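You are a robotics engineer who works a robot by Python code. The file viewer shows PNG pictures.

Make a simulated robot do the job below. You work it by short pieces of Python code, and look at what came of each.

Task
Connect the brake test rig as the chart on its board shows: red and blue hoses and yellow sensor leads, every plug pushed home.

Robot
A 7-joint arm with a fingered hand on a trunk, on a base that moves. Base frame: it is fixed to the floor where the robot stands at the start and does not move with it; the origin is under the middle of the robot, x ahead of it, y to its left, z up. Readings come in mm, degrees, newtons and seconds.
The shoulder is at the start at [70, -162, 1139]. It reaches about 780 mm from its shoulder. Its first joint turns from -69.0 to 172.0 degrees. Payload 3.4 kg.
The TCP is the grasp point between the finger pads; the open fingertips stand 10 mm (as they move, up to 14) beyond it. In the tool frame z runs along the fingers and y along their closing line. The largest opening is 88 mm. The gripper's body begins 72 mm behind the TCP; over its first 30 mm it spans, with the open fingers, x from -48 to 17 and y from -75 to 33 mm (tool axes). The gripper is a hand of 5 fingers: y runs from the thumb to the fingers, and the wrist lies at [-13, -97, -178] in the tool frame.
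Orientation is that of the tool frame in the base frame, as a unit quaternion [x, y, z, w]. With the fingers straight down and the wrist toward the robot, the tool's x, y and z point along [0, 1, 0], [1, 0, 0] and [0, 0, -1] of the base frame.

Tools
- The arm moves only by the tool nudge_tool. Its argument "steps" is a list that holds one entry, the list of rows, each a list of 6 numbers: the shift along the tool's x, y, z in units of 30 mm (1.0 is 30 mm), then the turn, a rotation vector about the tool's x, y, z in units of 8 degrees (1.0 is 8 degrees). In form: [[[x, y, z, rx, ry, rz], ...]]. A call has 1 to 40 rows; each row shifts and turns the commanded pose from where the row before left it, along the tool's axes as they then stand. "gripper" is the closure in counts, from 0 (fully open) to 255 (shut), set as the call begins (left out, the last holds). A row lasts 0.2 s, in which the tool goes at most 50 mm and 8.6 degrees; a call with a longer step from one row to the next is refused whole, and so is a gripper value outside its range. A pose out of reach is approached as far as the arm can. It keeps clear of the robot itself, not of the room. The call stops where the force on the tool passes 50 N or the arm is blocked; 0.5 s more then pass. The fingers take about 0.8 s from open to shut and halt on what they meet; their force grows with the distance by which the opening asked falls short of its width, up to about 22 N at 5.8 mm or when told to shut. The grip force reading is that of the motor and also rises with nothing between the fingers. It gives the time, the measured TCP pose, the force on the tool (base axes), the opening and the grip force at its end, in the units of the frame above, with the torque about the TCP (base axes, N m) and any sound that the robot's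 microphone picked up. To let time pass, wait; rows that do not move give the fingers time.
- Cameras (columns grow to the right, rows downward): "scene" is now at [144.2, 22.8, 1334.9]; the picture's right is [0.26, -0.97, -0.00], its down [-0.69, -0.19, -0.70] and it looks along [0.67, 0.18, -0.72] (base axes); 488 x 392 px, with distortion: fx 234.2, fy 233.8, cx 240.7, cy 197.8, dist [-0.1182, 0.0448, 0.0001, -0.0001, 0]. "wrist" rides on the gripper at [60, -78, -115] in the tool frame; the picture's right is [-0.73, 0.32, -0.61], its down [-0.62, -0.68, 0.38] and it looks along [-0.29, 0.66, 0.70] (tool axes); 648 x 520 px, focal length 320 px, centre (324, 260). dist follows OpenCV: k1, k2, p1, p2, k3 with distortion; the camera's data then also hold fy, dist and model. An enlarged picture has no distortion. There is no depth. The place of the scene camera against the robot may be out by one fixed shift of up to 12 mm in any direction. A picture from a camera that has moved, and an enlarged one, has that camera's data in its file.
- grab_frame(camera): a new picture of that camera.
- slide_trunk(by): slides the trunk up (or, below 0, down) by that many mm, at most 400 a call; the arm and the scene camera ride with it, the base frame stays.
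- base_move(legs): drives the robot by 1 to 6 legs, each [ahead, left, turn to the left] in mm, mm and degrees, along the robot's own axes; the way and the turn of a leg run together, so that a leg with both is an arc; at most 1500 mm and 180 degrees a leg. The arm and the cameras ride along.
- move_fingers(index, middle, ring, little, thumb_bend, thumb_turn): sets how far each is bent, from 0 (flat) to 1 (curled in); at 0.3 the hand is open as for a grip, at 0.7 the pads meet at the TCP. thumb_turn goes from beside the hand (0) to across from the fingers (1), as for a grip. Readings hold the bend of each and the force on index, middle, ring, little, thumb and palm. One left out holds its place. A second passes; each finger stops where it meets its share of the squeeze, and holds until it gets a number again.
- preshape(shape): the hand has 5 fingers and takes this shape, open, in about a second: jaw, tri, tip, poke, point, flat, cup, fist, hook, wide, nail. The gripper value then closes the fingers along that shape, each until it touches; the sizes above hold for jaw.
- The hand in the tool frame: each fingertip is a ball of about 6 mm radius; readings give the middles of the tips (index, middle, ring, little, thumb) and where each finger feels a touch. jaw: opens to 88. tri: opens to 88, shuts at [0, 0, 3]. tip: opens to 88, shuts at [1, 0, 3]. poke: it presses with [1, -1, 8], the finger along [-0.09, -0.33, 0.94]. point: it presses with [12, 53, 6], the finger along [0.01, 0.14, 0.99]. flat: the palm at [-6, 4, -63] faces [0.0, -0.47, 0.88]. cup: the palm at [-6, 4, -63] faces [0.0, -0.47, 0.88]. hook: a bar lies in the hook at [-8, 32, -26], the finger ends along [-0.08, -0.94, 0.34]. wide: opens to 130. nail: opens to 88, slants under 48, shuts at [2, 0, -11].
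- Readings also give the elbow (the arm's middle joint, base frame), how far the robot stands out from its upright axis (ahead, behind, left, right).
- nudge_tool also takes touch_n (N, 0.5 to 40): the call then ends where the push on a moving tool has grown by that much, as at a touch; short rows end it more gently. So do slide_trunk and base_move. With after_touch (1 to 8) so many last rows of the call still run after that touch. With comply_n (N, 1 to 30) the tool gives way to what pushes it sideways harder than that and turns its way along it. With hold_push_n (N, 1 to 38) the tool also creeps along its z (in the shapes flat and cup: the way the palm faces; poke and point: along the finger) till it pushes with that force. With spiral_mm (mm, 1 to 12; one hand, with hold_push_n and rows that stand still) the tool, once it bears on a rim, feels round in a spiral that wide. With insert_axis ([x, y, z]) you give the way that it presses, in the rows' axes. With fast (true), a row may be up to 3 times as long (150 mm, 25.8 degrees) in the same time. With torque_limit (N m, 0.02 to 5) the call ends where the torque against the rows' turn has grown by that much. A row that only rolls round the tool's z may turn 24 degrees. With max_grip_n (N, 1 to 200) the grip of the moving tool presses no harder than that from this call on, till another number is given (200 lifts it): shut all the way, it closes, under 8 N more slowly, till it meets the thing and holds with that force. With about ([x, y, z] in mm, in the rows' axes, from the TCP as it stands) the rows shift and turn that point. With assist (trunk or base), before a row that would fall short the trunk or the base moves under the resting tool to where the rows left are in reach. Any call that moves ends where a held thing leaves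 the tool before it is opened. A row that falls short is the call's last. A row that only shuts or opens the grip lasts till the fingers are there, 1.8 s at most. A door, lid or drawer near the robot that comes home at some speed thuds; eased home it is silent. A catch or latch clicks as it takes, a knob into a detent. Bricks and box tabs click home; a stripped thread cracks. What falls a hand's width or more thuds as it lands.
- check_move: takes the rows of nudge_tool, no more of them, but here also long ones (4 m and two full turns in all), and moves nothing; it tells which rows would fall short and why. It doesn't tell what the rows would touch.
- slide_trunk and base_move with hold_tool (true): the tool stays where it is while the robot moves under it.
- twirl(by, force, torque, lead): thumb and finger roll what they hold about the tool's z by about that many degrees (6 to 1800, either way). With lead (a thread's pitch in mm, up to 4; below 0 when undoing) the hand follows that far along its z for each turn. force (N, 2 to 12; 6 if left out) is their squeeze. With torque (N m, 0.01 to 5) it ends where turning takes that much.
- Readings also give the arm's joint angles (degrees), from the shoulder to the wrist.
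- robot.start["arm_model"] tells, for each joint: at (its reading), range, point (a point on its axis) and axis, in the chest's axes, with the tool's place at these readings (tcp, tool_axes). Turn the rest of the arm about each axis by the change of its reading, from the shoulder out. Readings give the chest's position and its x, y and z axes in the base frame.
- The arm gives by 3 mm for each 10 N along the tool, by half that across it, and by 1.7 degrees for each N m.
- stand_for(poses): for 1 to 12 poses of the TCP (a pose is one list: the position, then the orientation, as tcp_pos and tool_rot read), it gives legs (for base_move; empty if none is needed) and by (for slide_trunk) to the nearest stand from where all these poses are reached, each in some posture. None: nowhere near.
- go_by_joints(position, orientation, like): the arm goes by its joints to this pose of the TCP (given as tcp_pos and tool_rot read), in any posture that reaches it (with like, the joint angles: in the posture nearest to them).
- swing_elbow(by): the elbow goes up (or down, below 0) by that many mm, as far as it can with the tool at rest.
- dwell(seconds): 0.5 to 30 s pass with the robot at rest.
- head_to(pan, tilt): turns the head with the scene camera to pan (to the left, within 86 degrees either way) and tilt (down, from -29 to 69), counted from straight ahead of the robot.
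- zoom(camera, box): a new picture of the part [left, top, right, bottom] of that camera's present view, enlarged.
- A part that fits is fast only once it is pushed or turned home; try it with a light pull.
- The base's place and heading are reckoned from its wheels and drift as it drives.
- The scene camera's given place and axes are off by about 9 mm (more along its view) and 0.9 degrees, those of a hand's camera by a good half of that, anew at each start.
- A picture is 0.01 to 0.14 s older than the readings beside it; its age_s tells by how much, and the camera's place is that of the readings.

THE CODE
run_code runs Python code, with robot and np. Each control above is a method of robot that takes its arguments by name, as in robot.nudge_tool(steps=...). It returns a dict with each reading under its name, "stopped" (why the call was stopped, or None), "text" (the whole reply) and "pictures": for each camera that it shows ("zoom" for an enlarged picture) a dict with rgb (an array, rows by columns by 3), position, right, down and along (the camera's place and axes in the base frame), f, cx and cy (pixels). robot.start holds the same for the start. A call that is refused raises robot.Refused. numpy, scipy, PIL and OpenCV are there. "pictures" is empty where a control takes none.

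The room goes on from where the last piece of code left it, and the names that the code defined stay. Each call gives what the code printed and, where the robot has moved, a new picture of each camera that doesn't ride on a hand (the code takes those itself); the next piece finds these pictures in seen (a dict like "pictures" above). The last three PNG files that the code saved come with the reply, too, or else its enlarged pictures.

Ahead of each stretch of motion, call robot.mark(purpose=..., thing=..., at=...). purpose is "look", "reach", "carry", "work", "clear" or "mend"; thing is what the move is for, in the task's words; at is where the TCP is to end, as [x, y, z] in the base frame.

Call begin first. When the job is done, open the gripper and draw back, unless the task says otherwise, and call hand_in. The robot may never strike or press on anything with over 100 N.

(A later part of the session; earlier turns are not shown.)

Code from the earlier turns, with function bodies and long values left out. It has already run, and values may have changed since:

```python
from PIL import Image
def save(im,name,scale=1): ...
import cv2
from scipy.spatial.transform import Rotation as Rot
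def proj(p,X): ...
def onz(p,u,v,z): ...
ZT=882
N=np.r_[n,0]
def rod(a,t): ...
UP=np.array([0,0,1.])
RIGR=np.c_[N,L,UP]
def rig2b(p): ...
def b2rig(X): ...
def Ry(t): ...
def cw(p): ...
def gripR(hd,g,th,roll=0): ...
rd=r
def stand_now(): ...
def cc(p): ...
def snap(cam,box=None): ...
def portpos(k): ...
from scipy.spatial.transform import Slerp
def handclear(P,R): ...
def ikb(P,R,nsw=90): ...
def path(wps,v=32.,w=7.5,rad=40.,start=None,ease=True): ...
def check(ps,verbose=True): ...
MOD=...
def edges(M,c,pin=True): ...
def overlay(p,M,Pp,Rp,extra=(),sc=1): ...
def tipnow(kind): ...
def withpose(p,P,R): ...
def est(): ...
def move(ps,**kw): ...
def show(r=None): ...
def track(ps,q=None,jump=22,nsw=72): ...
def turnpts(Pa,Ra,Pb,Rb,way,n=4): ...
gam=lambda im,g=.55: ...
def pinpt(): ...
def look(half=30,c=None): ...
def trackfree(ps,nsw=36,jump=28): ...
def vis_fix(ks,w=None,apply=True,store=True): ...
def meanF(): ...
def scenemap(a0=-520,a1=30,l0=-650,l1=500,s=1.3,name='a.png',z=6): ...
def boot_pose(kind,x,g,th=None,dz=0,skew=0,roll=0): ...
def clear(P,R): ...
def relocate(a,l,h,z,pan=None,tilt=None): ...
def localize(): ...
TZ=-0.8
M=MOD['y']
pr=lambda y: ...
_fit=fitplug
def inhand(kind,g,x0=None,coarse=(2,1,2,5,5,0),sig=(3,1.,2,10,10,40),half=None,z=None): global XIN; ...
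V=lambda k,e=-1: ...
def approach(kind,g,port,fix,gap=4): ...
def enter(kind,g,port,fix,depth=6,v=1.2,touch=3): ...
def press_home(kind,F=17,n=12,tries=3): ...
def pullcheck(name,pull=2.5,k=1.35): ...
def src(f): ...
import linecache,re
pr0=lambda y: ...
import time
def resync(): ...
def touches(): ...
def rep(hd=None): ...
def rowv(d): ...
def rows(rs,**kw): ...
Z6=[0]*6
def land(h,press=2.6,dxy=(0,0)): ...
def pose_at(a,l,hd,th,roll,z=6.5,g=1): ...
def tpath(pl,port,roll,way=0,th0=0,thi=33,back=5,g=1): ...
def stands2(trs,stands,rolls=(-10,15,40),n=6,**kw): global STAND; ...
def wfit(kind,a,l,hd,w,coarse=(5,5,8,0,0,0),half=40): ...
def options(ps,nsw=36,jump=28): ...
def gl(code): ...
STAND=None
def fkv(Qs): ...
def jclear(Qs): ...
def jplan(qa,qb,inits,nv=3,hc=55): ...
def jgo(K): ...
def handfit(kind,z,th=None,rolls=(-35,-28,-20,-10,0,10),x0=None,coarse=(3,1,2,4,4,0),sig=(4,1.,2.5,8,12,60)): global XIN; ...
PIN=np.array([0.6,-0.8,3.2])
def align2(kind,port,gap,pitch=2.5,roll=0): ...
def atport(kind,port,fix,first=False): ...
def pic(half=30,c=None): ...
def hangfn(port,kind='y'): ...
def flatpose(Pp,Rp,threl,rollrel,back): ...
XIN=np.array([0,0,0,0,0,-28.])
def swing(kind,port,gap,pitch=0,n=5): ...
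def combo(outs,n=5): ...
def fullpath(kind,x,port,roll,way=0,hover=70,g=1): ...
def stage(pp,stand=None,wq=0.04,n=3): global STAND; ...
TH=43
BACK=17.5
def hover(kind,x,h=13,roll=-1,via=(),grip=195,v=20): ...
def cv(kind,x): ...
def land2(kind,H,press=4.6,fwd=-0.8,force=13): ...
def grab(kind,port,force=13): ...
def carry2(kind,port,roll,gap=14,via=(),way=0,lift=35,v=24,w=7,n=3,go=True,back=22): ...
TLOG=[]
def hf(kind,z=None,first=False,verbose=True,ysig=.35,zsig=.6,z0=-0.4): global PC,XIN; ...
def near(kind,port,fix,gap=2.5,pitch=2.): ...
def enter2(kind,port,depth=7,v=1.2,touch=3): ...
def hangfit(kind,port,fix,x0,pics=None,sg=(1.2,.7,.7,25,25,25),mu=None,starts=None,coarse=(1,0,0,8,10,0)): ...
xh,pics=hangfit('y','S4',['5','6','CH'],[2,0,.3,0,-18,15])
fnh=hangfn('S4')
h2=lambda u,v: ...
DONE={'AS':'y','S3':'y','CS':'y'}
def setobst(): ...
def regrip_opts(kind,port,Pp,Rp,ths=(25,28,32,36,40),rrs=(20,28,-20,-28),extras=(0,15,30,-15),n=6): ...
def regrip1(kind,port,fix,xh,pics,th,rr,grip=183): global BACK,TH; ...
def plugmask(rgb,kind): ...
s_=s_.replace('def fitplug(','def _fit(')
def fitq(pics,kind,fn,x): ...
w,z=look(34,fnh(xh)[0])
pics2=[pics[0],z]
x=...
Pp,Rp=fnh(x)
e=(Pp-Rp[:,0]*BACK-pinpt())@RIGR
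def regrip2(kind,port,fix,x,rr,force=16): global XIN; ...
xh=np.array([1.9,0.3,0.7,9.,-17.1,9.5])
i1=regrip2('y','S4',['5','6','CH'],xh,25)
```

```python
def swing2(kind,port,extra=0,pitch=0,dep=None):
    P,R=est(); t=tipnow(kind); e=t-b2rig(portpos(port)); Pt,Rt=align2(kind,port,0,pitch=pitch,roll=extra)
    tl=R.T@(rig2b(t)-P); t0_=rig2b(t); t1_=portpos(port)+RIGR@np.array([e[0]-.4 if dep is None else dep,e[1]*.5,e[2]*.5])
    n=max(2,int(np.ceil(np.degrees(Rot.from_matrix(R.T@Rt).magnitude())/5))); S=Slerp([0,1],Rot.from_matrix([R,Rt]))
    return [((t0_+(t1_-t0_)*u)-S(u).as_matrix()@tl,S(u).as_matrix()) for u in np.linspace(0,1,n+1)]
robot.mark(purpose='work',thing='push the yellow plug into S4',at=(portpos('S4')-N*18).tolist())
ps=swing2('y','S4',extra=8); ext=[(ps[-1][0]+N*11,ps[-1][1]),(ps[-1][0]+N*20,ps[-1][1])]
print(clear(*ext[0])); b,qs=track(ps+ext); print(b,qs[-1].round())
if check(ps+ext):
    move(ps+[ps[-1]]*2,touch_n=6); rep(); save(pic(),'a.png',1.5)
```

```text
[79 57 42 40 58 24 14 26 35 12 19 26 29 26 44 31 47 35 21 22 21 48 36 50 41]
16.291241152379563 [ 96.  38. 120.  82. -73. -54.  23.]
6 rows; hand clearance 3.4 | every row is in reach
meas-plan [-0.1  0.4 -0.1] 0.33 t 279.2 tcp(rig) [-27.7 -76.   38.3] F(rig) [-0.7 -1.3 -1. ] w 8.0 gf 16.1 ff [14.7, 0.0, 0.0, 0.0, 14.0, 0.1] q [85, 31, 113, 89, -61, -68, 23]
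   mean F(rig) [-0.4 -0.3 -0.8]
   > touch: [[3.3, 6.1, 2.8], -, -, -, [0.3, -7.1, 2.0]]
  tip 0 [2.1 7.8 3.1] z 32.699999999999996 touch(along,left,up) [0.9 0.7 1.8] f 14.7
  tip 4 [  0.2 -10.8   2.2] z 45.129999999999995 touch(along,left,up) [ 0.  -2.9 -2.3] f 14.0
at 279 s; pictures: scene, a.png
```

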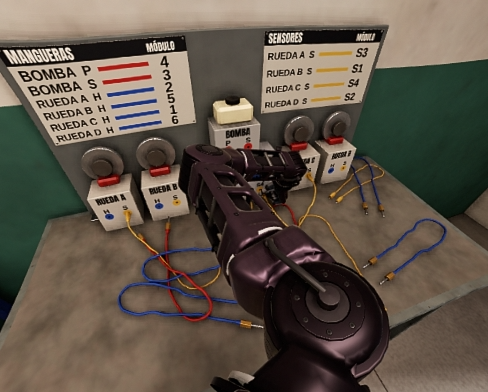

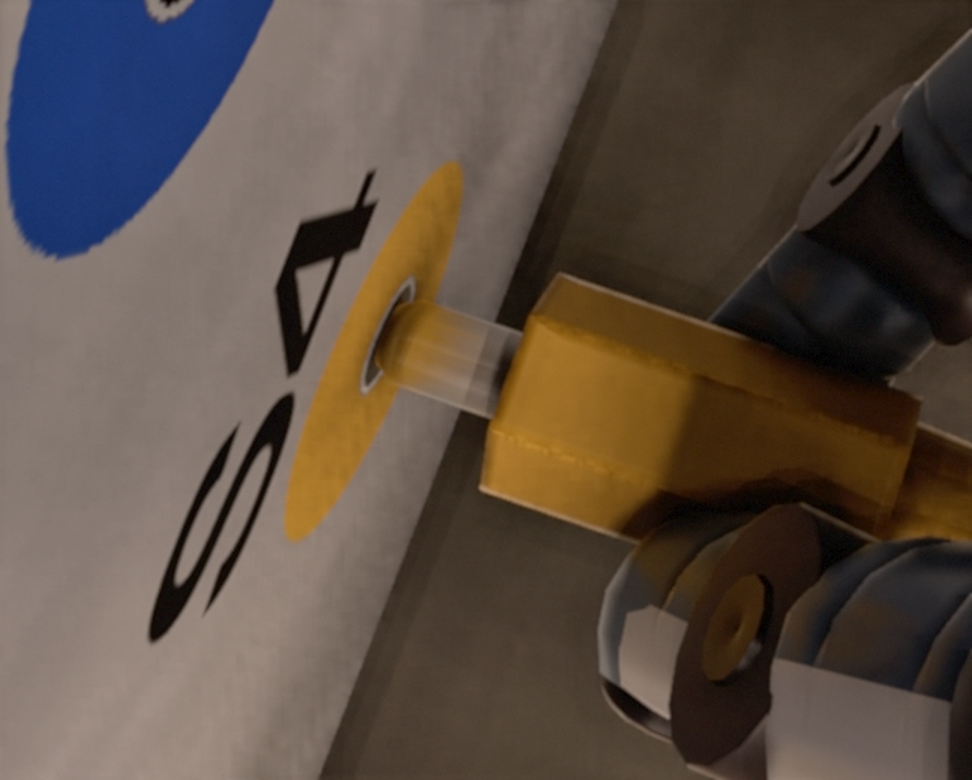

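```python
def push(F=17,side=3.5,n=12,pre=3):
    P,R=est(); ax=(R.T@N).tolist(); k=min(6,n-pre)
    r=rows([Z6]*pre+[[0,-side/k/30,0,0,0,0]]*k+[Z6]*(n-pre-k),hold_push_n=F,insert_axis=ax); rep(); return 'heard' in r['text']
ok=push(); save(pic(),'a.png',1.5)
```

```text
t 282.0 tcp(rig) [-18.2 -75.5  40.1] F(rig) [-12.5   1.2  -3.5] w 8.2 gf 16.2 ff [15.4, 0.0, 0.1, 0.0, 13.1, 0.0] q [84, 32, 112, 85, -63, -67, 26]
   mean F(rig) [-14.4  -0.3  -3.4]
   > touch: [[0.8, 5.6, 3.3], -, -, -, [0.1, -6.5, 2.0]]
   > heard: snap
  tip 0 [0.6 8.8 1.9] z 34.339999999999996 touch(along,left,up) [0.9 3.1 1.3] f 15.4
  tip 4 [ 0.6 -9.2  0.7] z 47.25 touch(along,left,up) [ 0.2 -1.1 -2.8] f 13.1
at 282 s; pictures: scene, a.png
```

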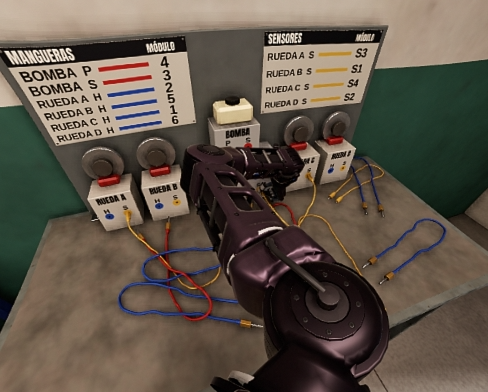

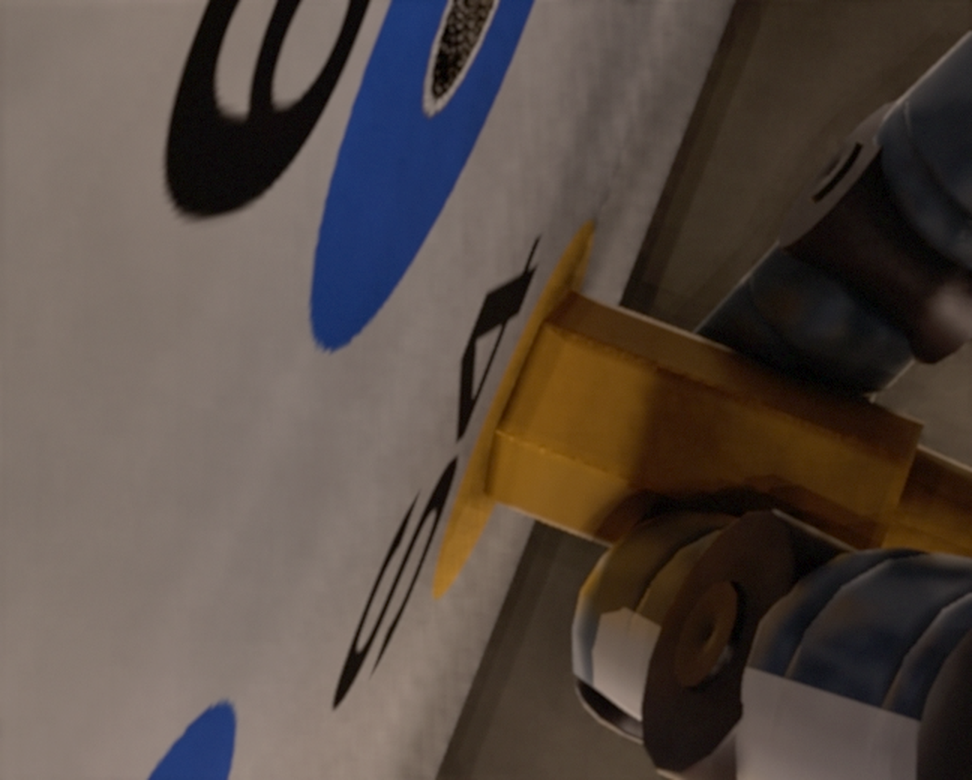

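```python
def finish(kind,port,side=3.5,away=(-95,0,85),grip=183):
    P,R=est(); F=-rd['ft_force']@N if False else -(np.array(rd['ft_force'])@N); Fm=max(F,-meanF()[0])
    robot.mark(purpose='work',thing='light pull on the plug in '+port,at=(P-N*3).tolist())
    v=np.array(rowv((-(Fm*.85+.8)/4,0,0))); v[1]+=side*.6/4/30
    rows([v.tolist()]*4+[Z6]*2); Fp=meanF()[0]
    if Fp<1.5: rows([rowv((-(2.8-Fp)/1.7,0,0))]+[Z6]*2); Fp=meanF()[0]
    im=pic(30,portpos(port)-N*12); print('PULL',round(Fp,1))
    if Fp<1.0: save(im,'a.png'); return False
    P,R=est(); Pe=P+RIGR@np.array(away,float); robot.mark(purpose='clear',thing='plug in '+port,at=Pe.tolist()); P1=P+N*Fp/3
    ps=[(P,R),(P1,R),(P1,R)]+path([(P1-R[:,2]*25,R),(Pe,R)],start=(P1,R),v=28,rad=15)[1:]
    if check(ps): move(ps,gripper=grip)
    DONE[port]=kind; setobst(); w=snap('wrist'); save(np.hstack([im,gam(w['rgb'],.8)]),'a.png'); return True
finish('y','S4')
def fullpath2(kind,pl,port,r1,r2,way=0,hover=60,th=43):
    pl_=MOD[kind]['pl']; a,l,hd=pl[:3]; c_,s_=np.cos(np.radians(hd)),np.sin(np.radians(hd))
    Pg,Rg=pose_at(a-17*c_,l-17*s_,hd,th,0,7.5); R1=RIGR@gripR(0,1,th,r1); dep=2 if kind=='y' else 16; P1=portpos(port)-N*(29+pl_-dep)-R1@PIN
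    Rp=RIGR@Ry(np.radians(-20 if kind=='y' else -6)); R2_=Rp@gripR(0,1,30,r2); P2=portpos(port)+N*dep-Rp[:,0]*(18+pl_)-R2_@PIN; R3=RIGR@gripR(0,1,30,r2); P3=portpos(port)-N*16-R3@PIN
    ps=path([(Pg,Rg),(Pg+UP*45,Rg)]+turnpts(Pg+UP*45,Rg,P1-N*40,R1,way,3)+[(P1,R1),(P2,R2_),(P3,R3)],start=(Pg+UP*hover,Rg),v=50,w=12,ease=False,rad=0)
    return ps,min(handclear(P1,R1),handclear(P2,R2_),handclear(P3,R3))
def search(kind,pl,port,stands,rs=((0,30),(15,42),(30,58),(-10,-35),(5,-22)),n=4):
    global STAND
    alts=[]
    for r1,r2 in rs:
        for wy in ((1,-1) if abs(pl[2])>135 else (0,)):
            ps,c=fullpath2(kind,pl,port,r1,r2,wy)
            if c>4: alts.append(((r1,r2,wy),ps))
    out=[]
    try:
        for st in stands:
            STAND=st
            if len(ikb(*alts[0][1][1],8)[0])==0: out.append((-99,st,[((-99,None),None)])); continue
            b=max(((trackfree(ps),k) for k,ps in alts),key=lambda t:t[0][0]); out.append((b[0][0],st,[b]))
    finally: STAND=None
    out.sort(key=lambda t:-t[0]); print(port,[a[0] for a in alts])
    for m,st,row in out[:n]: print('  ',st,round(m),row[0][1],None if row[0][0][1] is None else row[0][0][1][[0,-1]].round().astype(int).tolist())
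    return out
GRID=[(a_,l_,h_,z_) for a_ in (-680,-770) for l_ in range(-375,376,75) for h_ in (0,15,30,45,60,75,90) for z_ in (200,270,340,420,500)]
t0=time.time(); O4a=search('y',(-73.6,-323,116),'DS',[g for g in GRID if g[1]<100]); O4b=search('y',(-100,-335,115),'S2',[g for g in GRID if g[1]<100]); combo([O4a,O4b]); print(time.time()-t0)
```

```text
t 283.3 tcp(rig) [-23.5 -73.2  38.4] F(rig) [7.4 1.  1.1] w 7.9 gf 15.9 ff [12.4, 0.1, 0.1, 0.1, 13.7, 0.0] q [85, 31, 113, 88, -61, -68, 24]
   mean F(rig) [6.6 0.8 0.8]
   > touch: [[1.7, 5.2, 3.4], -, -, -, [3.9, -7.0, 1.6]]
PULL 6.6
9 rows; hand clearance 17.3 | every row is in reach
meas-plan [-2.7 -0.   3.2] 0.24 t 285.6 tcp(rig) [-122.   -72.8  126.7] F(rig) [-0.3  0.5 -0.6] w 25.3 gf 0.0 ff [0.0, 0.1, 0.0, 0.1, 0.0, 0.0] q [110, 29, 103, 117, -72, -68, 1]
DS [(0, 30, 0), (15, 42, 0), (30, 58, 0), (5, -22, 0)]
   (-680, -375, 75, 500) 24 (5, -22, 0) [[-35, 40, 47, 51, 120, -52, -36], [38, 17, 105, 59, -118, -44, 124]]
   (-680, -375, 60, 500) 24 (30, 58, 0) [[14, 77, -82, 58, -129, -41, -87], [-11, 84, -52, 75, -8, -2, -95]]
   (-680, -225, 45, 270) 22 (30, 58, 0) [[-19, 116, -53, 78, -131, -57, -74], [68, 110, -89, 89, -73, 43, -50]]
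   (-680, -375, 75, 340) 21 (30, 58, 0) [[35, 112, -115, 83, -117, -49, -88], [-24, 116, -86, 94, -84, -39, 15]]
S2 [(5, -22, 0)]
   (-680, -225, 75, 340) -7 (5, -22, 0) [[-63, 33, 81, 62, 121, -74, -27], [70, 23, 112, 16, -162, -88, 144]]
   (-680, -150, 45, 200) -8 (5, -22, 0) [[166, 57, 105, 72, -125, -78, -74], [97, -10, 140, 39, -22, 84, -38]]
   (-680, -150, 45, 270) -8 (5, -22, 0) [[155, 65, 111, 70, -119, -76, -81], [84, -8, 130, 25, -11, 86, -37]]
   (-680, -75, 45, 270) -9 (5, -22, 0) [[156, 77, 104, 45, -120, -89, -73], [96, -12, 138, 61, -21, 63, -30]]
(-680, -225, 75, 340) [(5, (30, 58, 0), [-61, 39, 79, 54, 122, -75, -30]), (-7, (5, -22, 0), [-63, 33, 81, 62, 121, -74, -27])]
(-680, -150, 45, 200) [(13, (30, 58, 0), [46, 110, -76, 65, -5, 64, 142]), (-8, (5, -22, 0), [166, 57, 105, 72, -125, -78, -74])]
(-680, -150, 45, 270) [(16, (15, 42, 0), [3, 107, -68, 62, -148, -65, -65]), (-8, (5, -22, 0), [155, 65, 111, 70, -119, -76, -81])]
(-680, -75, 45, 270) [(-7, (15, 42, 0), [25, 96, -88, 33, -156, -84, -58]), (-9, (5, -22, 0), [156, 77, 104, 45, -120, -89, -73])]
(-680, -150, 60, 340) [(4, (30, 58, 0), [-58, 56, 63, 44, 133, -77, -38]), (-9, (5, -22, 0), [-62, 49, 68, 53, 132, -75, -36])]
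26.44949722290039
at 286 s; pictures: scene, a.png
```

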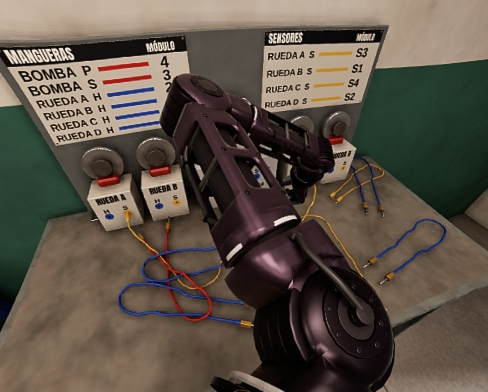

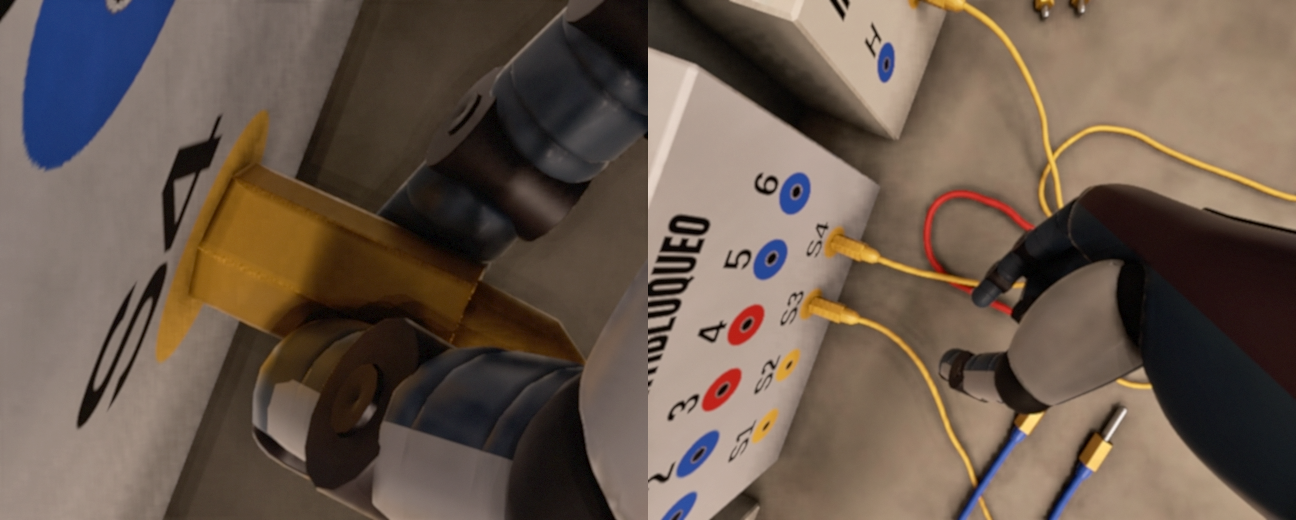

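```python
def sweep(q,sa,sb):
    global STAND
    old=STAND; out=[]
    try:
        zz=max(sa[3],sb[3]); lg=np.radians(sb[2]-sa[2]); ch=np.array(sb[:2])-np.array(sa[:2])
        for t in np.linspace(0,1,9):
            xy=np.array(sa[:2])+ch*t+np.array([ch[1],-ch[0]])*lg*t*(1-t)/2
            STAND=(xy[0],xy[1],sa[2]+(sb[2]-sa[2])*t,zz); hh,ee,_,_=jclear(q[None]); out.append((min(hh[0],ee[0]),xy[0]))
        for st in (sa,sb):
            STAND=tuple(st); hh,ee,_,_=jclear(q[None]); out.append((min(hh[0],ee[0])+15,-999))
    finally: STAND=old
    o=np.array(out); return round(o[:,0].min()),round(o[:,1].max())
def jlin(qa,qb,stand):
    global STAND
    old=STAND
    try:
        STAND=stand; h,e,b,P=jclear(qa+(qb-qa)*np.linspace(0,1,31)[:,None])
    finally: STAND=old
    u=(P[-1]-P[0])/np.linalg.norm(P[-1]-P[0]); return dict(hand=round(h[2:-1].min()),elbow=round(e.min()),body=round(b.min()),dev=round(np.linalg.norm(np.cross(P-P[0],u),axis=1).max()),len=round(np.linalg.norm(np.diff(P,axis=0),axis=1).sum()),sink=round(min(P[0,2],P[-1,2])-P[:,2].min()))
def stage(pp,stand=None,wq=0.02,n=3):
    global STAND
    qn=np.array(rd['joint angles']); sn=stand_now(); stand=stand or sn
    try: STAND=stand; Q,val=options(pp,nsw=72,jump=26)
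    finally: STAND=None
    sc=np.minimum(val,22)-wq*np.abs(Q-qn).sum(1); res_=[]
    for i in np.argsort(-sc):
        if any(np.abs(Q[i]-r).max()<15 for r in res_): continue
        print(Q[i].round().astype(int),'margin',round(val[i])); hi=max(sn[3],stand[3])
        print('    arm first',jlin(qn,Q[i],tuple(sn[:3])+(hi,)),'sweep',sweep(Q[i],tuple(sn[:3])+(hi,),stand)); print('    base first sweep',sweep(qn,sn,tuple(stand[:3])+(hi,)),jlin(qn,Q[i],tuple(stand[:3])+(hi,))); res_.append(Q[i])
        if len(res_)>=n: break
    return res_
ST=(-680,-375,75,500)
for r1,r2 in ((5,-22),(10,38)):
    pp,c=fullpath2('y',(-73.6,-323,116),'DS',r1,r2,hover=80); print(r1,r2,c); cand=stage(pp,ST,n=2)
```

```text
5 -22 7.319969806188153
[-33  36  57  58 106 -57 -28] margin 23
    arm first {'hand': -15, 'elbow': 158, 'body': 204, 'dev': 209, 'len': 709, 'sink': 0} sweep (3, -680)
    base first sweep (101, -680) {'hand': -42, 'elbow': 147, 'body': 204, 'dev': 209, 'len': 709, 'sink': 0}
[-40  40  48  58 121 -50 -32] margin 23
    arm first {'hand': -38, 'elbow': 158, 'body': 213, 'dev': 221, 'len': 813, 'sink': 0} sweep (3, -680)
    base first sweep (101, -680) {'hand': -30, 'elbow': 144, 'body': 213, 'dev': 221, 'len': 813, 'sink': 0}
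10 38 13.88756443470168
[-33  36  57  58 106 -57 -28] margin 23
    arm first {'hand': -15, 'elbow': 158, 'body': 204, 'dev': 209, 'len': 709, 'sink': 0} sweep (3, -680)
    base first sweep (101, -680) {'hand': -42, 'elbow': 147, 'body': 204, 'dev': 209, 'len': 709, 'sink': 0}
[-40  40  48  58 121 -50 -32] margin 23
    arm first {'hand': -38, 'elbow': 158, 'body': 213, 'dev': 221, 'len': 813, 'sink': 0} sweep (3, -680)
    base first sweep (101, -680) {'hand': -30, 'elbow': 144, 'body': 213, 'dev': 221, 'len': 813, 'sink': 0}
at 286 s; pictures: none, as the robot has not moved
```

```python
TH=43; BACK=17.5; x4a=np.array([-73.6,-323.2,116.3,TZ,0,0])
robot.mark(purpose='reach',thing='yellow sensor lead, plug for RUEDA D S',at=boot_pose('y',x4a,1)[0].tolist())
relocate(*ST,pan=-50,tilt=52); show()
pp,c=fullpath2('y',x4a,'DS',10,38,hover=70); cand=stage(pp,None,n=1)
qn=np.array(rd['joint angles']); qb=cand[0]
K=jplan(qn,qb,[[qn+(qb-qn)*t for t in (.33,.67)],[qn+(qb-qn)*.5]])
```

```text
t 291.4 tcp(rig) [ -84.4 -297.4  285.1] F(rig) [ 0.5 -0.1 -0.3] w 25.3 gf 0.0 ff [0.0, 0.0, 0.0, 0.0, 0.0, 0.1] q [111, 29, 103, 117, -72, -68, 1]
[('AH', 10.0, 0.9), ('BH', 8.7, 1.8), ('BS', 8.3, 2.2)]
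[('1', 7.9, 2.9), ('2', 7.7, 3.1), ('P', 7.8, 3.0), ('3', 7.6, 3.5), ('4', 7.6, 3.8), ('BS', 8.4, 2.2), ('S1', 7.7, 3.1), ('S2', 7.6, 3.5)]
[]
rig [716.753 203.077 880.622  15.313] +- [1.664 1.684 0.941 0.123] sc 0.0014 cost 41.7 555
 ES [ -6.96    2.835 -23.873  -0.662  -0.053   0.358   0.001] [ 2.202 -0.578  1.373] 
 EW [-2.669 -0.899  7.685 -0.054 -0.159 -0.083  0.   ] +- [0.323 0.335 0.517 0.056 0.052 0.039 0.001]
stand [-673.3 -378.1   74.9  498.5]
t 292.6 tcp(rig) [ -79.  -290.8  284.1] F(rig) [ 0.4 -0.4 -0.7] w 25.3 gf 0.1 ff [0.1, 0.1, 0.0, 0.0, 0.0, 0.1] q [110, 29, 103, 117, -72, -68, 1]
[-33  35  56  58 106 -57 -29] margin 22
    arm first {'hand': -44, 'elbow': 141, 'body': 202, 'dev': 206, 'len': 724, 'sink': 0} sweep (3, -673)
    base first sweep (95, -673) {'hand': -44, 'elbow': 141, 'body': 202, 'dev': 206, 'len': 724, 'sink': 0}
cost [698, 844] len 316 clear hand/elbow/body 20.0 116.0 50.0
   [110  29 103 117 -72 -68   1] [ -80. -290.  285.]
   [ 47   0  99 129  -9 -73 -13] [ -82. -299.  228.]
   [ -7   3  85 116  48 -73 -24] [-109. -312.  169.]
   [-33  35  56  58 106 -57 -29] [ -61. -340.   79.]
at 293 s; pictures: scene, z.png
```

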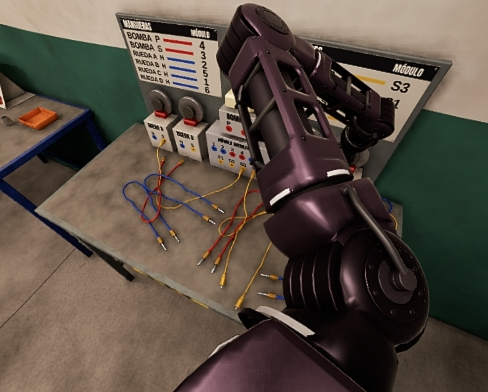

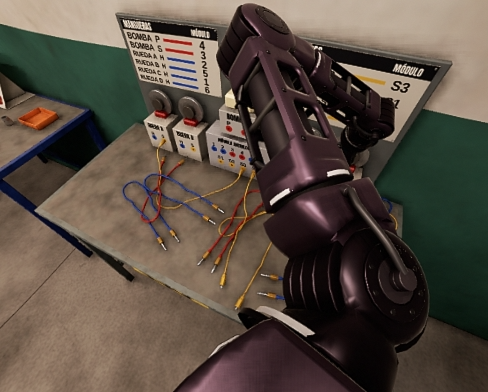

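```python
xs=x4a.copy(); xs[2]-=9
Pg,Rg=boot_pose('y',x4a,1,skew=-9,roll=-1); print(clear(Pg,Rg))
pp,c=fullpath2('y',xs,'DS',10,38,hover=70); pp=[(pp[0][0]-N*22,pp[0][1])]+pp; cand=stage(pp,None,n=1); qb=cand[0]
K=jplan(qn,qb,[[qn+(qb-qn)*t for t in (.33,.67)],K[1:3]])
if jgo(K):
    w=withpose(snap('wrist'),*est()); vis_fix(['CS','CH','DH','6'],w); w=withpose(w,*est()); x,i1=wfit('y',*x4a[:3],w); save(np.hstack([gam(w['rgb'],.8),i1]),'a.png')
```

```text
[ 85  59  32  12  21  36  11  31  19   8  23  14  15   8  10   6   8 144 134 135 124 124 114 133 122]
[-28  21  68  75  85 -58 -14] margin 22
    arm first {'hand': -38, 'elbow': 150, 'body': 147, 'dev': 169, 'len': 593, 'sink': 0} sweep (35, -673)
    base first sweep (95, -673) {'hand': -38, 'elbow': 150, 'body': 147, 'dev': 169, 'len': 593, 'sink': 0}
cost [631, 631] len 288 clear hand/elbow/body 48.0 113.0 20.0
   [110  29 103 117 -72 -68   1] [ -80. -290.  285.]
   [ 47   0  98 128 -19 -73  -7] [ -91. -307.  212.]
   [ -7  -3  81 119  30 -67 -14] [-126. -328.  129.]
   [-28  21  68  75  85 -58 -14] [ -86. -342.   79.]
meas-plan [-0.  -0.3 -0. ] t 294.9 tcp(rig) [ -90.6 -307.3  212.3] F(rig) [0.  0.4 0.3] w 25.3 gf 0.0 ff [0.0, 0.1, 0.0, 0.1, 0.1, 0.1] q [46, 0, 97, 128, -19, -73, -7]
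meas-plan [-0.3 -0.5 -0.4] t 297.7 tcp(rig) [-127.1 -330.7  129.2] F(rig) [ 0.1 -0.1  0.8] w 25.1 gf 0.1 ff [0.0, 0.1, 0.0, 0.1, 0.1, 0.0] q [-16, -1, 73, 120, 30, -62, -4]
meas-plan [ 0.6 -0.4  0.2] t 299.4 tcp(rig) [ -88.  -344.5   78.5] F(rig) [-0.6 -0.2  0.4] w 25.1 gf 0.0 ff [0.1, 0.0, 0.0, 0.0, 0.0, 0.1] q [-28, 21, 68, 76, 85, -58, -14]
  hole CH off(l,z) [-3.81  2.8 ] r 3.56 44
  fix [-2.06  1.04 -0.78]
   26.5 [ -72.93 -323.66  116.48   -0.79    4.21    0.05]
   25.8 [ -73.04 -323.74  116.5    -0.78    6.44    0.09]
   3.0 [ -73.79 -323.88  117.1    -0.69   28.77   -0.51]
at 299 s; pictures: scene, a.png
```

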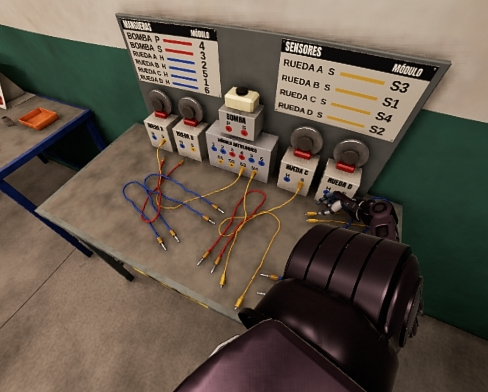

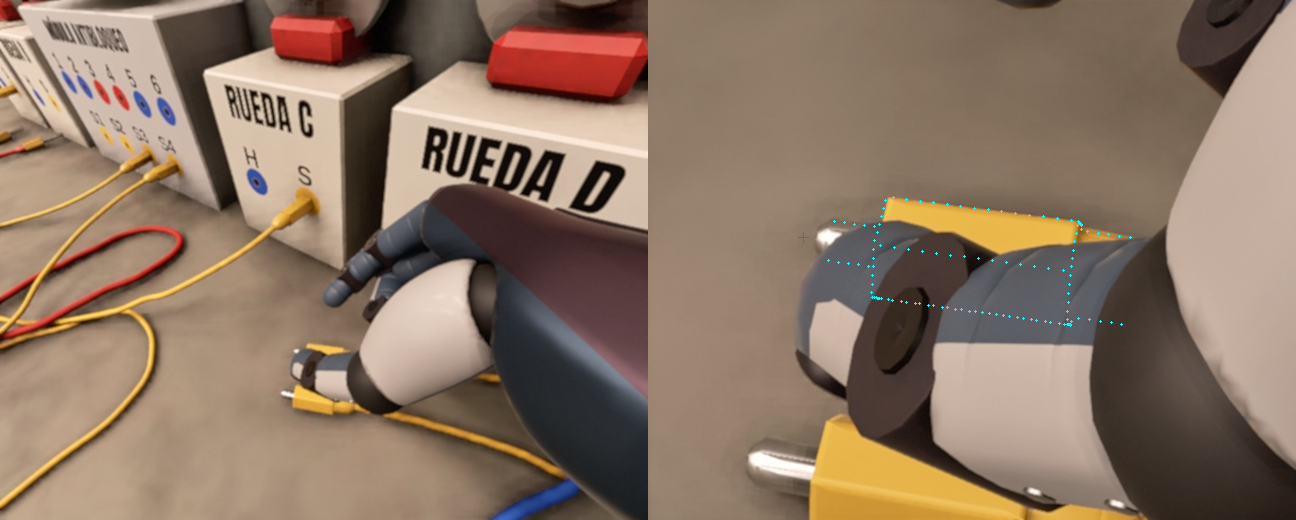

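```python
localize(); resync()
def hover(kind,x,h=13,roll=-1,via=(),grip=195,v=20,skew=0):
    Pg,Rg=boot_pose(kind,x,1,roll=roll,skew=skew); ps=path(list(via)+[(Pg+UP*(h+18),Rg),(Pg+UP*h,Rg)],start=est(),v=v,rad=15)
    if not check(ps+[(Pg,Rg)]): return None
    move(ps,gripper=grip); H=cv(kind,x); H['dy']+=skew; return H
BACK=18; H=hover('y',x4a,skew=-9,grip=200)
```

```text
[('AH', 0.1, -0.3), ('BH', 0.2, -0.3), ('BS', 0.2, -0.3)]
[('1', 0.0, -0.2), ('2', -0.0, -0.2), ('5', -0.1, -0.1), ('6', -0.0, -0.2), ('P', 0.1, -0.2), ('S', -0.0, -0.2), ('3', -0.0, -0.2), ('4', 0.1, -0.1), ('S1', 0.0, -0.2), ('S2', 0.0, -0.2)]
[('CH', -0.0, -0.5)]
rig [718.671 203.446 880.597  15.348] +- [0.714 1.072 0.742 0.084] sc 0.0015 cost 43.4 589
 ES [ -7.223   2.654 -24.208  -0.663  -0.048   0.354   0.001] [ 2.015 -1.022  1.221] 
 EW [-2.751 -0.812  7.799 -0.052 -0.161 -0.085  0.   ] +- [0.315 0.331 0.51  0.056 0.052 0.038 0.001]
stand [-675.5 -377.5   74.9  499.4]
7 rows; hand clearance 6.3 | every row is in reach
meas-plan [-0.6  2.1  0.1] 0.35 t 301.0 tcp(rig) [ -64.3 -339.    20.2] F(rig) [-0.7 -0.5  0.1] w 18.6 gf 0.2 ff [0.1, 0.0, 0.0, 0.1, 0.0, 0.1] q [-19, 27, 68, 52, 88, -56, -33]
   62.8 [ 1.51 -0.8  -0.06  0.08  0.29 -0.17]
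   62.8 [ 1.51 -0.81 -0.06  0.07  0.29 -0.16]
   62.7 [ 1.52 -0.8  -0.07 -0.06  0.49 -0.16]
boot - pinch (along,left,up) [ -1.91  -0.27 -12.41] yaw 9.3
at 301 s; pictures: scene, z.png, a.png
```

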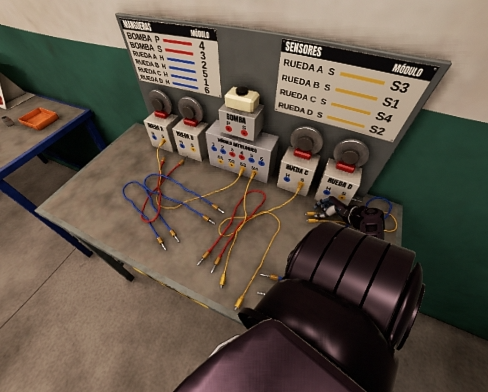

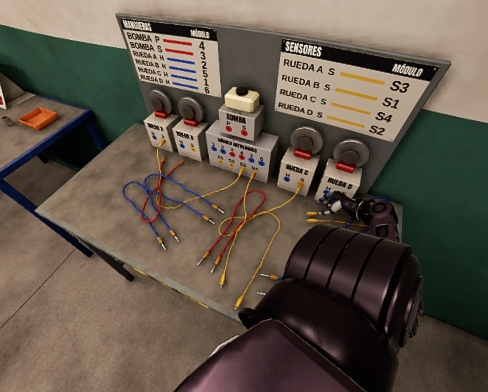

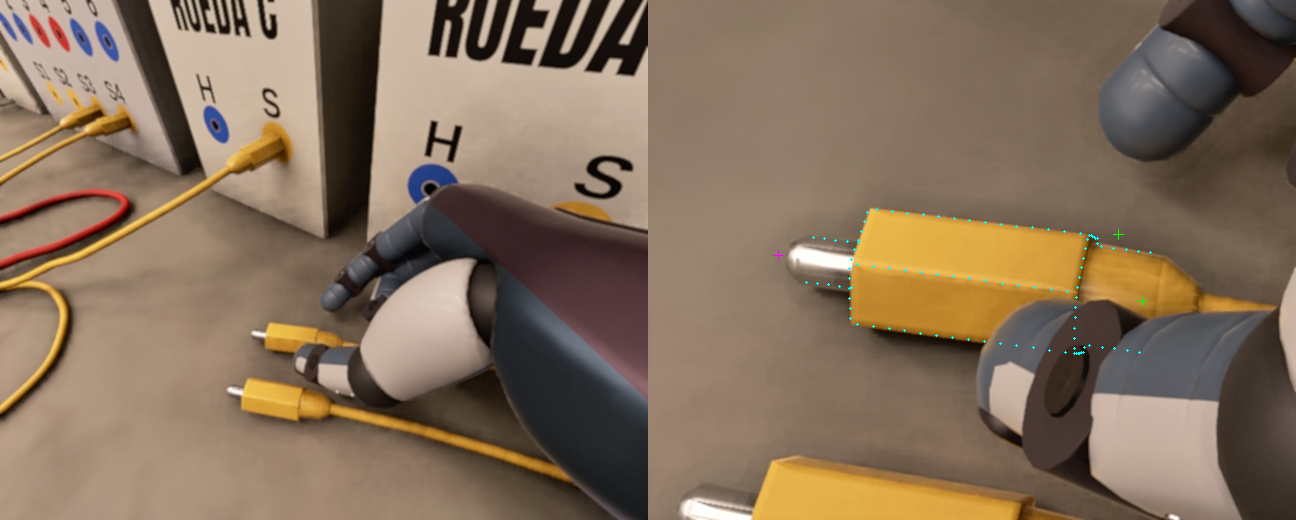

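```python
H=land2('y',H,fwd=-0.4)
if abs(H['d'][0])<1.8 and 3<meanF()[2]<12:
    i1=grab('y','DS'); save(i1,'b.png',1.5)
```

```text
meas-plan [-0.3 -1.6  3.7] 0.09 t 302.6 tcp(rig) [ -64.3 -343.7   10.4] F(rig) [-1.1 -1.6  8.3] w 19.6 gf 0.1 ff [1.7, 0.1, 0.0, 0.0, 5.6, 0.1] q [-17, 29, 68, 45, 90, -57, -39]
   mean F(rig) [-1.  -1.7  7.2]
   > touch: [[-3.8, 16.7, 8.9], -, -, -, [-2.7, -18.5, 10.4]]
  tip 0 [-0.1 14.7  3.3] z 8.36 touch(along,left,up) [ 0.7 -2.3 -6.6] f 1.7
  tip 4 [  2.1 -16.9   3.3] z 9.21 touch(along,left,up) [ 1.5  1.2 -8.5] f 5.6
   76.6 [-0.53  0.33  0.7  -0.2   0.29  0.22]
   76.5 [-0.56  0.28  0.77 -0.28  0.35  0.2 ]
   76.5 [-0.56  0.26  0.79 -0.31  0.38  0.19]
boot - pinch (along,left,up) [ 0.85 -1.36 -2.05] yaw 9.1
t 303.8 tcp(rig) [ -61.9 -343.1    7.7] F(rig) [-0.4 -0.5  6.7] w 5.3 gf 12.6 ff [8.2, 0.0, 0.0, 0.0, 8.7, 0.0] q [-17, 29, 68, 45, 90, -57, -39]
   mean F(rig) [-0.4 -0.9  7.4]
   > touch: [[-1.5, 6.4, 5.8], -, -, -, [2.0, -6.5, 6.0]]
  tip 0 [0.7 7.3 3.2] z 7.27 touch(along,left,up) [-0.8 -0.1 -3.4] f 8.2
  tip 4 [  2.7 -10.2   2.8] z 8.52 touch(along,left,up) [ 3.1  2.7 -2.7] f 8.7
t 304.8 tcp(rig) [ -63.3 -344.1   21.4] F(rig) [ 0.  -0.7 -0.3] w 4.1 gf 6.1 ff [5.4, 0.1, 0.1, 0.1, 5.4, 0.0] q [-19, 27, 68, 51, 88, -56, -34]
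   > touch: [[0.1, 5.0, 3.5], -, -, -, [1.2, -4.7, 3.8]]
  tip 0 [0.3 9.  2.9] z 20.150000000000002 touch(along,left,up) [-3.9 -0.9 -0.7] f 5.4
  tip 4 [ 0.8 -9.   3.3] z 19.85 touch(along,left,up) [ 3.9  1.9 -0. ] f 5.4
   57.2 [ 0.2  0.3 -1.   6.4  1.8 -0.2] tip [ -80.2 -303.6   16.4]
plug axis [-0.396  0.917 -0.039] centre [ -71.3 -324.1   17.3] in tool [12.7 -2.1 17. ]
  PC [0.62 0.28 3.48]
at 305 s; pictures: scene, a.png, b.png
```

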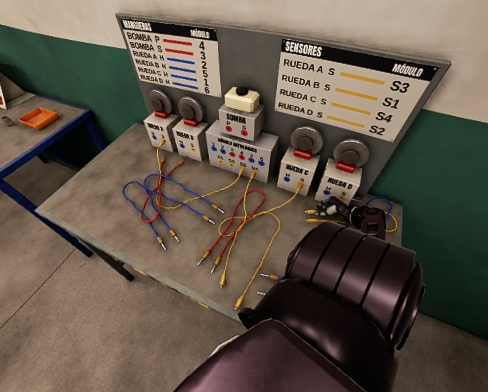

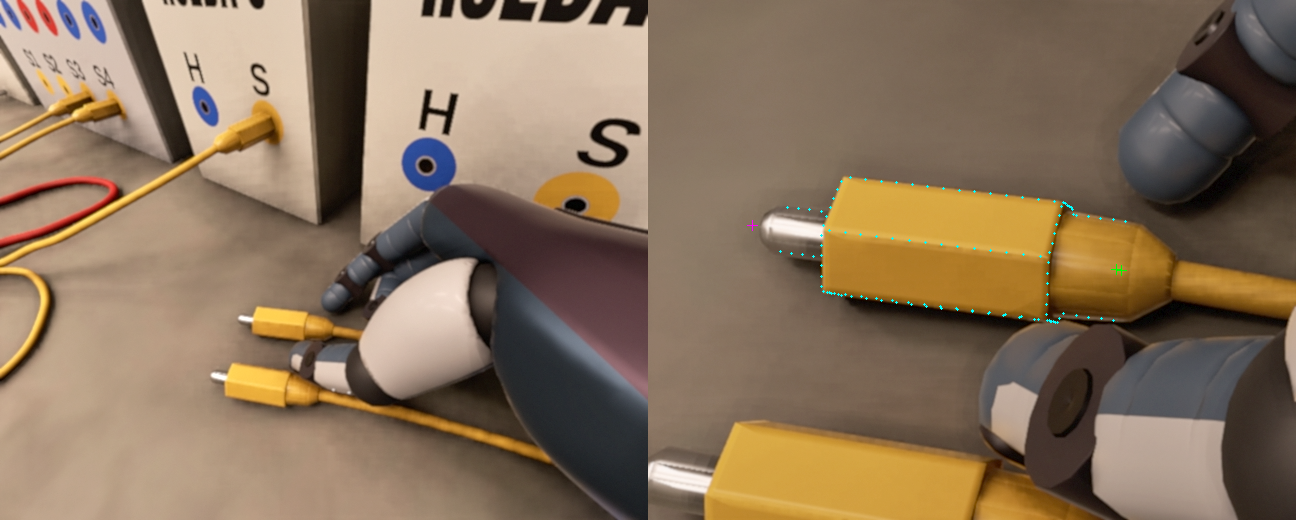

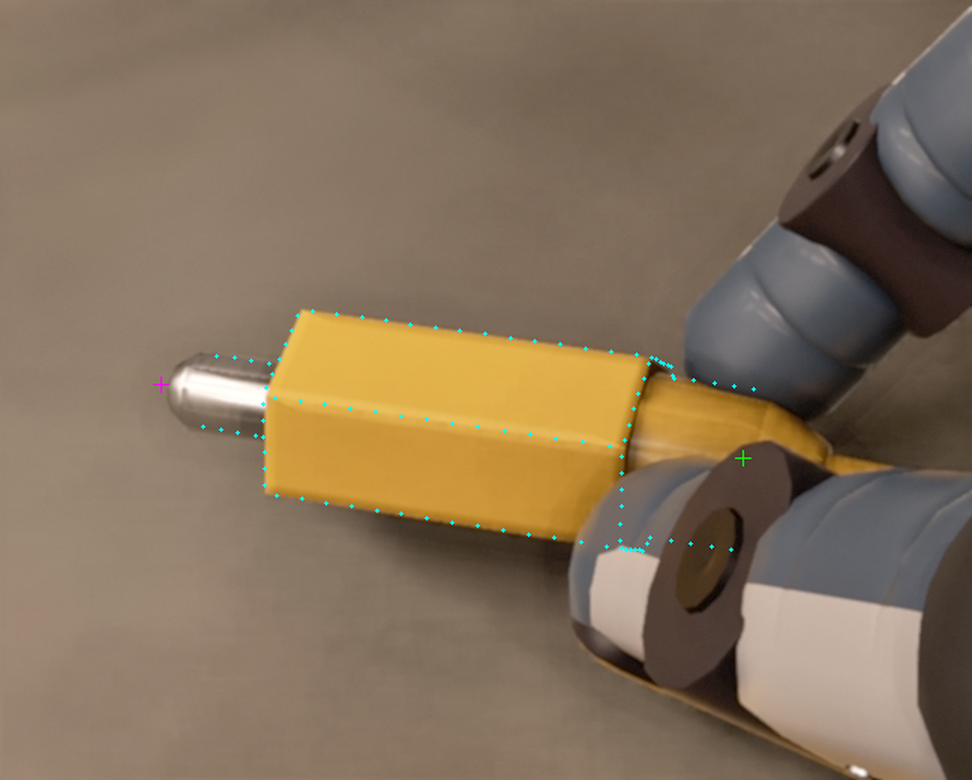

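```python
P,R=est(); via=[pose_at(-125,-365,75,TH,2,55),pose_at(-165,-395,25,TH,6,62)]
if carry2('y','DS',8,via=via,lift=22,n=2):
    w,i2=atport('y','DS',['DS','DH']); save(np.hstack([gam(w['rgb'],.8),i2]),'a.png')
```

```text
21 rows, clear 32 margin 11 every row is in reach
STOPPED: stopped in row 20: the held thing left the tool; the commanded pose is now the measured one
meas-plan [-10.5  -0.8   0.7] 0.96 t 310.1 tcp(rig) [ -67.1 -409.6   62.8] F(rig) [-0.8  0.2 -0.7] w 0.0 gf 10.0 ff [0.0, 0.0, 0.1, 0.0, 0.0, 0.0] q [-9, 10, 56, 93, 148, 80, -44]
  tip 0 [1.4 4.7 3.8] z 61.05 touch(along,left,up) None f 0.0
  tip 4 [ 1.2 -5.1  3.4] z 62.62 touch(along,left,up) None f 0.0
at 310 s; pictures: scene
```

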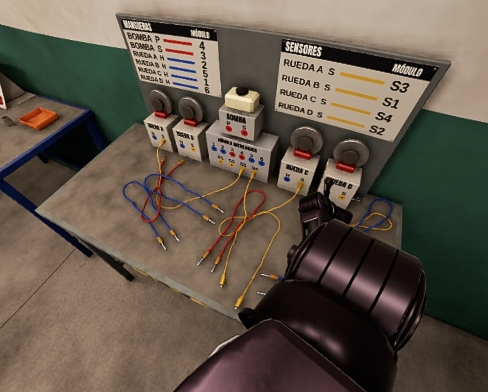

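```python
w=withpose(snap('wrist'),*est()); Image.fromarray(gam(w['rgb'],.7)).resize((972,780),Image.LANCZOS).save('w.png')
full=scenemap(-520,60,-680,-100,1.6,'a.png')
```

```text
at 310 s; pictures: w.png, a.png
```

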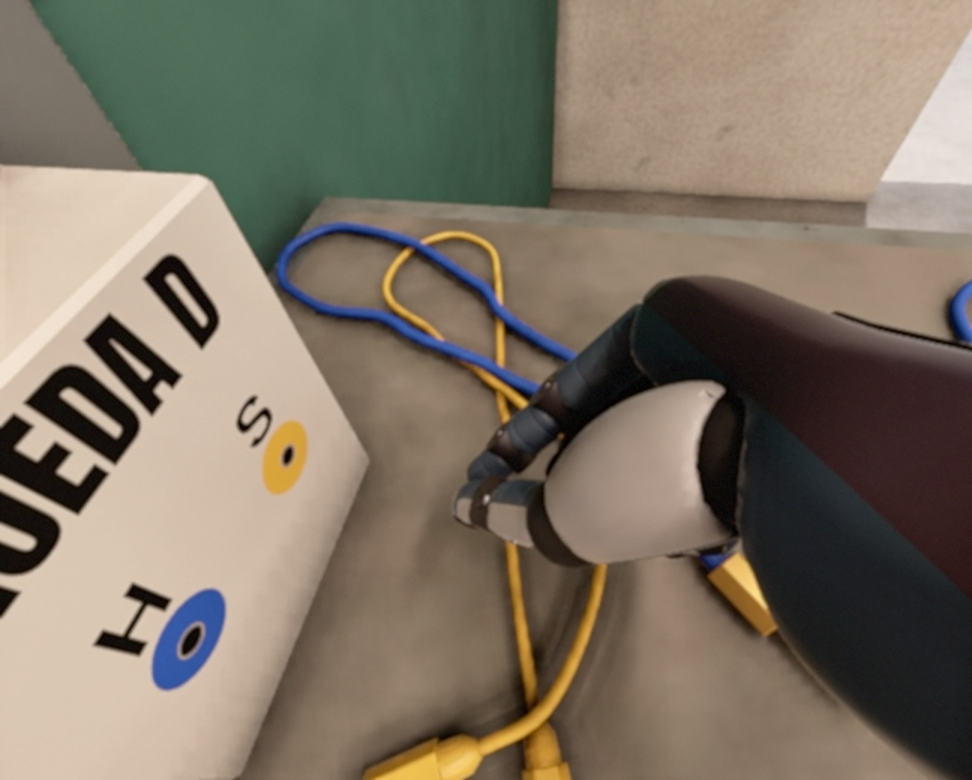

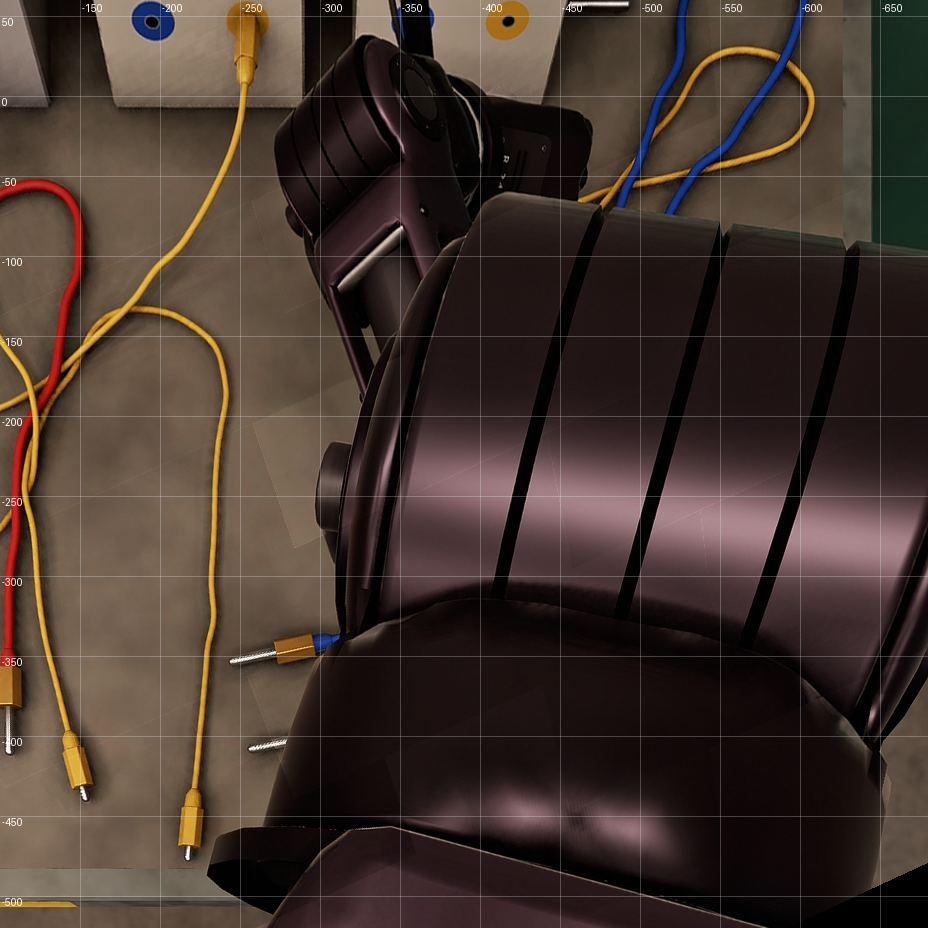

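```python
q=cw(w); A=b2rig(onz(q,480/1.5,747/1.5,ZT+6.5)); B_=b2rig(onz(q,372/1.5,768/1.5,ZT+11.2)); C_=b2rig(onz(q,437/1.5,741/1.5,ZT+11.7)); print(A,B_,C_)
hd=np.degrees(np.arctan2(*(B_-C_)[[1,0]])); x4a=np.array([A[0]+23*np.cos(np.radians(hd)),A[1]+23*np.sin(np.radians(hd)),hd,TZ,0,0]); print(x4a)
def fullpath2(kind,pl,port,r1,r2,way=0,hover=60,th=33,th2=30):
    pl_=MOD[kind]['pl']; a,l,hd=pl[:3]; c_,s_=np.cos(np.radians(hd)),np.sin(np.radians(hd))
    Pg,Rg=pose_at(a-6*c_,l-6*s_,hd,th,1,7.5); dep=2 if kind=='y' else 16
    Rp=RIGR@Ry(np.radians(-17 if kind=='y' else -4)); B=portpos(port)+N*dep-Rp[:,0]*(18+pl_)
    R1=Rp@gripR(0,1,th,r1); P1=B-R1@PIN; R2_=Rp@gripR(0,1,th2,r2); P2=B-R2_@PIN; R3=RIGR@gripR(0,1,th2,r2); P3=portpos(port)-N*16-R3@PIN
    ps=path([(Pg,Rg),(Pg+UP*45,Rg)]+turnpts(Pg+UP*45,Rg,P1-N*(pl_+30),R1,way,3)+[(P1,R1),(P2,R2_),(P3,R3)],start=(Pg+UP*hover,Rg),v=50,w=12,ease=False,rad=0)
    return ps,min(handclear(Pg,Rg)+3,handclear(P1,R1),handclear(P2,R2_),handclear(P3,R3))
for r1,r2 in ((0,28),(15,43),(5,-23)):
    pp,c=fullpath2('y',x4a,'DS',r1,r2,hover=60,th=36); print(r1,r2,round(c),clear(*pp[2]).min()); cand=stage(pp,None,n=2)
```

```text
[ -72.987 -348.703    6.5  ] [ -42.563 -336.574   11.2  ] [ -60.171 -347.31    11.7  ]
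[ -53.349 -336.73    31.372   -0.8      0.       0.   ]
0 28 13 47
[ -4   3  64  98 -23 -58  89] margin 22
    arm first {'hand': 15, 'elbow': 117, 'body': 53, 'dev': 197, 'len': 593, 'sink': 0} sweep (46, -675)
    base first sweep (61, -675) {'hand': 15, 'elbow': 117, 'body': 53, 'dev': 197, 'len': 593, 'sink': 0}
[ 52   8 125  98  -6 -35  -5] margin 20
    arm first {'hand': 9, 'elbow': 123, 'body': 85, 'dev': 253, 'len': 535, 'sink': 0} sweep (46, -675)
    base first sweep (61, -675) {'hand': 9, 'elbow': 123, 'body': 85, 'dev': 253, 'len': 535, 'sink': 0}
15 43 13 47
[ 52   8 125  98  -6 -35  -5] margin 22
    arm first {'hand': 9, 'elbow': 123, 'body': 85, 'dev': 253, 'len': 535, 'sink': 0} sweep (46, -675)
    base first sweep (61, -675) {'hand': 9, 'elbow': 123, 'body': 85, 'dev': 253, 'len': 535, 'sink': 0}
[ 43   3 115  98 -14 -38  15] margin 24
    arm first {'hand': 2, 'elbow': 122, 'body': 73, 'dev': 244, 'len': 522, 'sink': 0} sweep (46, -675)
    base first sweep (61, -675) {'hand': 2, 'elbow': 122, 'body': 73, 'dev': 244, 'len': 522, 'sink': 0}
5 -23 6 46
[ 52   8 125  98  -6 -35  -5] margin 22
    arm first {'hand': 9, 'elbow': 123, 'body': 85, 'dev': 253, 'len': 535, 'sink': 0} sweep (46, -675)
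    base first sweep (61, -675) {'hand': 9, 'elbow': 123, 'body': 85, 'dev': 253, 'len': 535, 'sink': 0}
[ -4   3  64  98 -23 -58  89] margin 22
    arm first {'hand': 15, 'elbow': 117, 'body': 53, 'dev': 197, 'len': 593, 'sink': 0} sweep (46, -675)
    base first sweep (61, -675) {'hand': 15, 'elbow': 117, 'body': 53, 'dev': 197, 'len': 593, 'sink': 0}
at 310 s; pictures: none, as the robot has not moved
```

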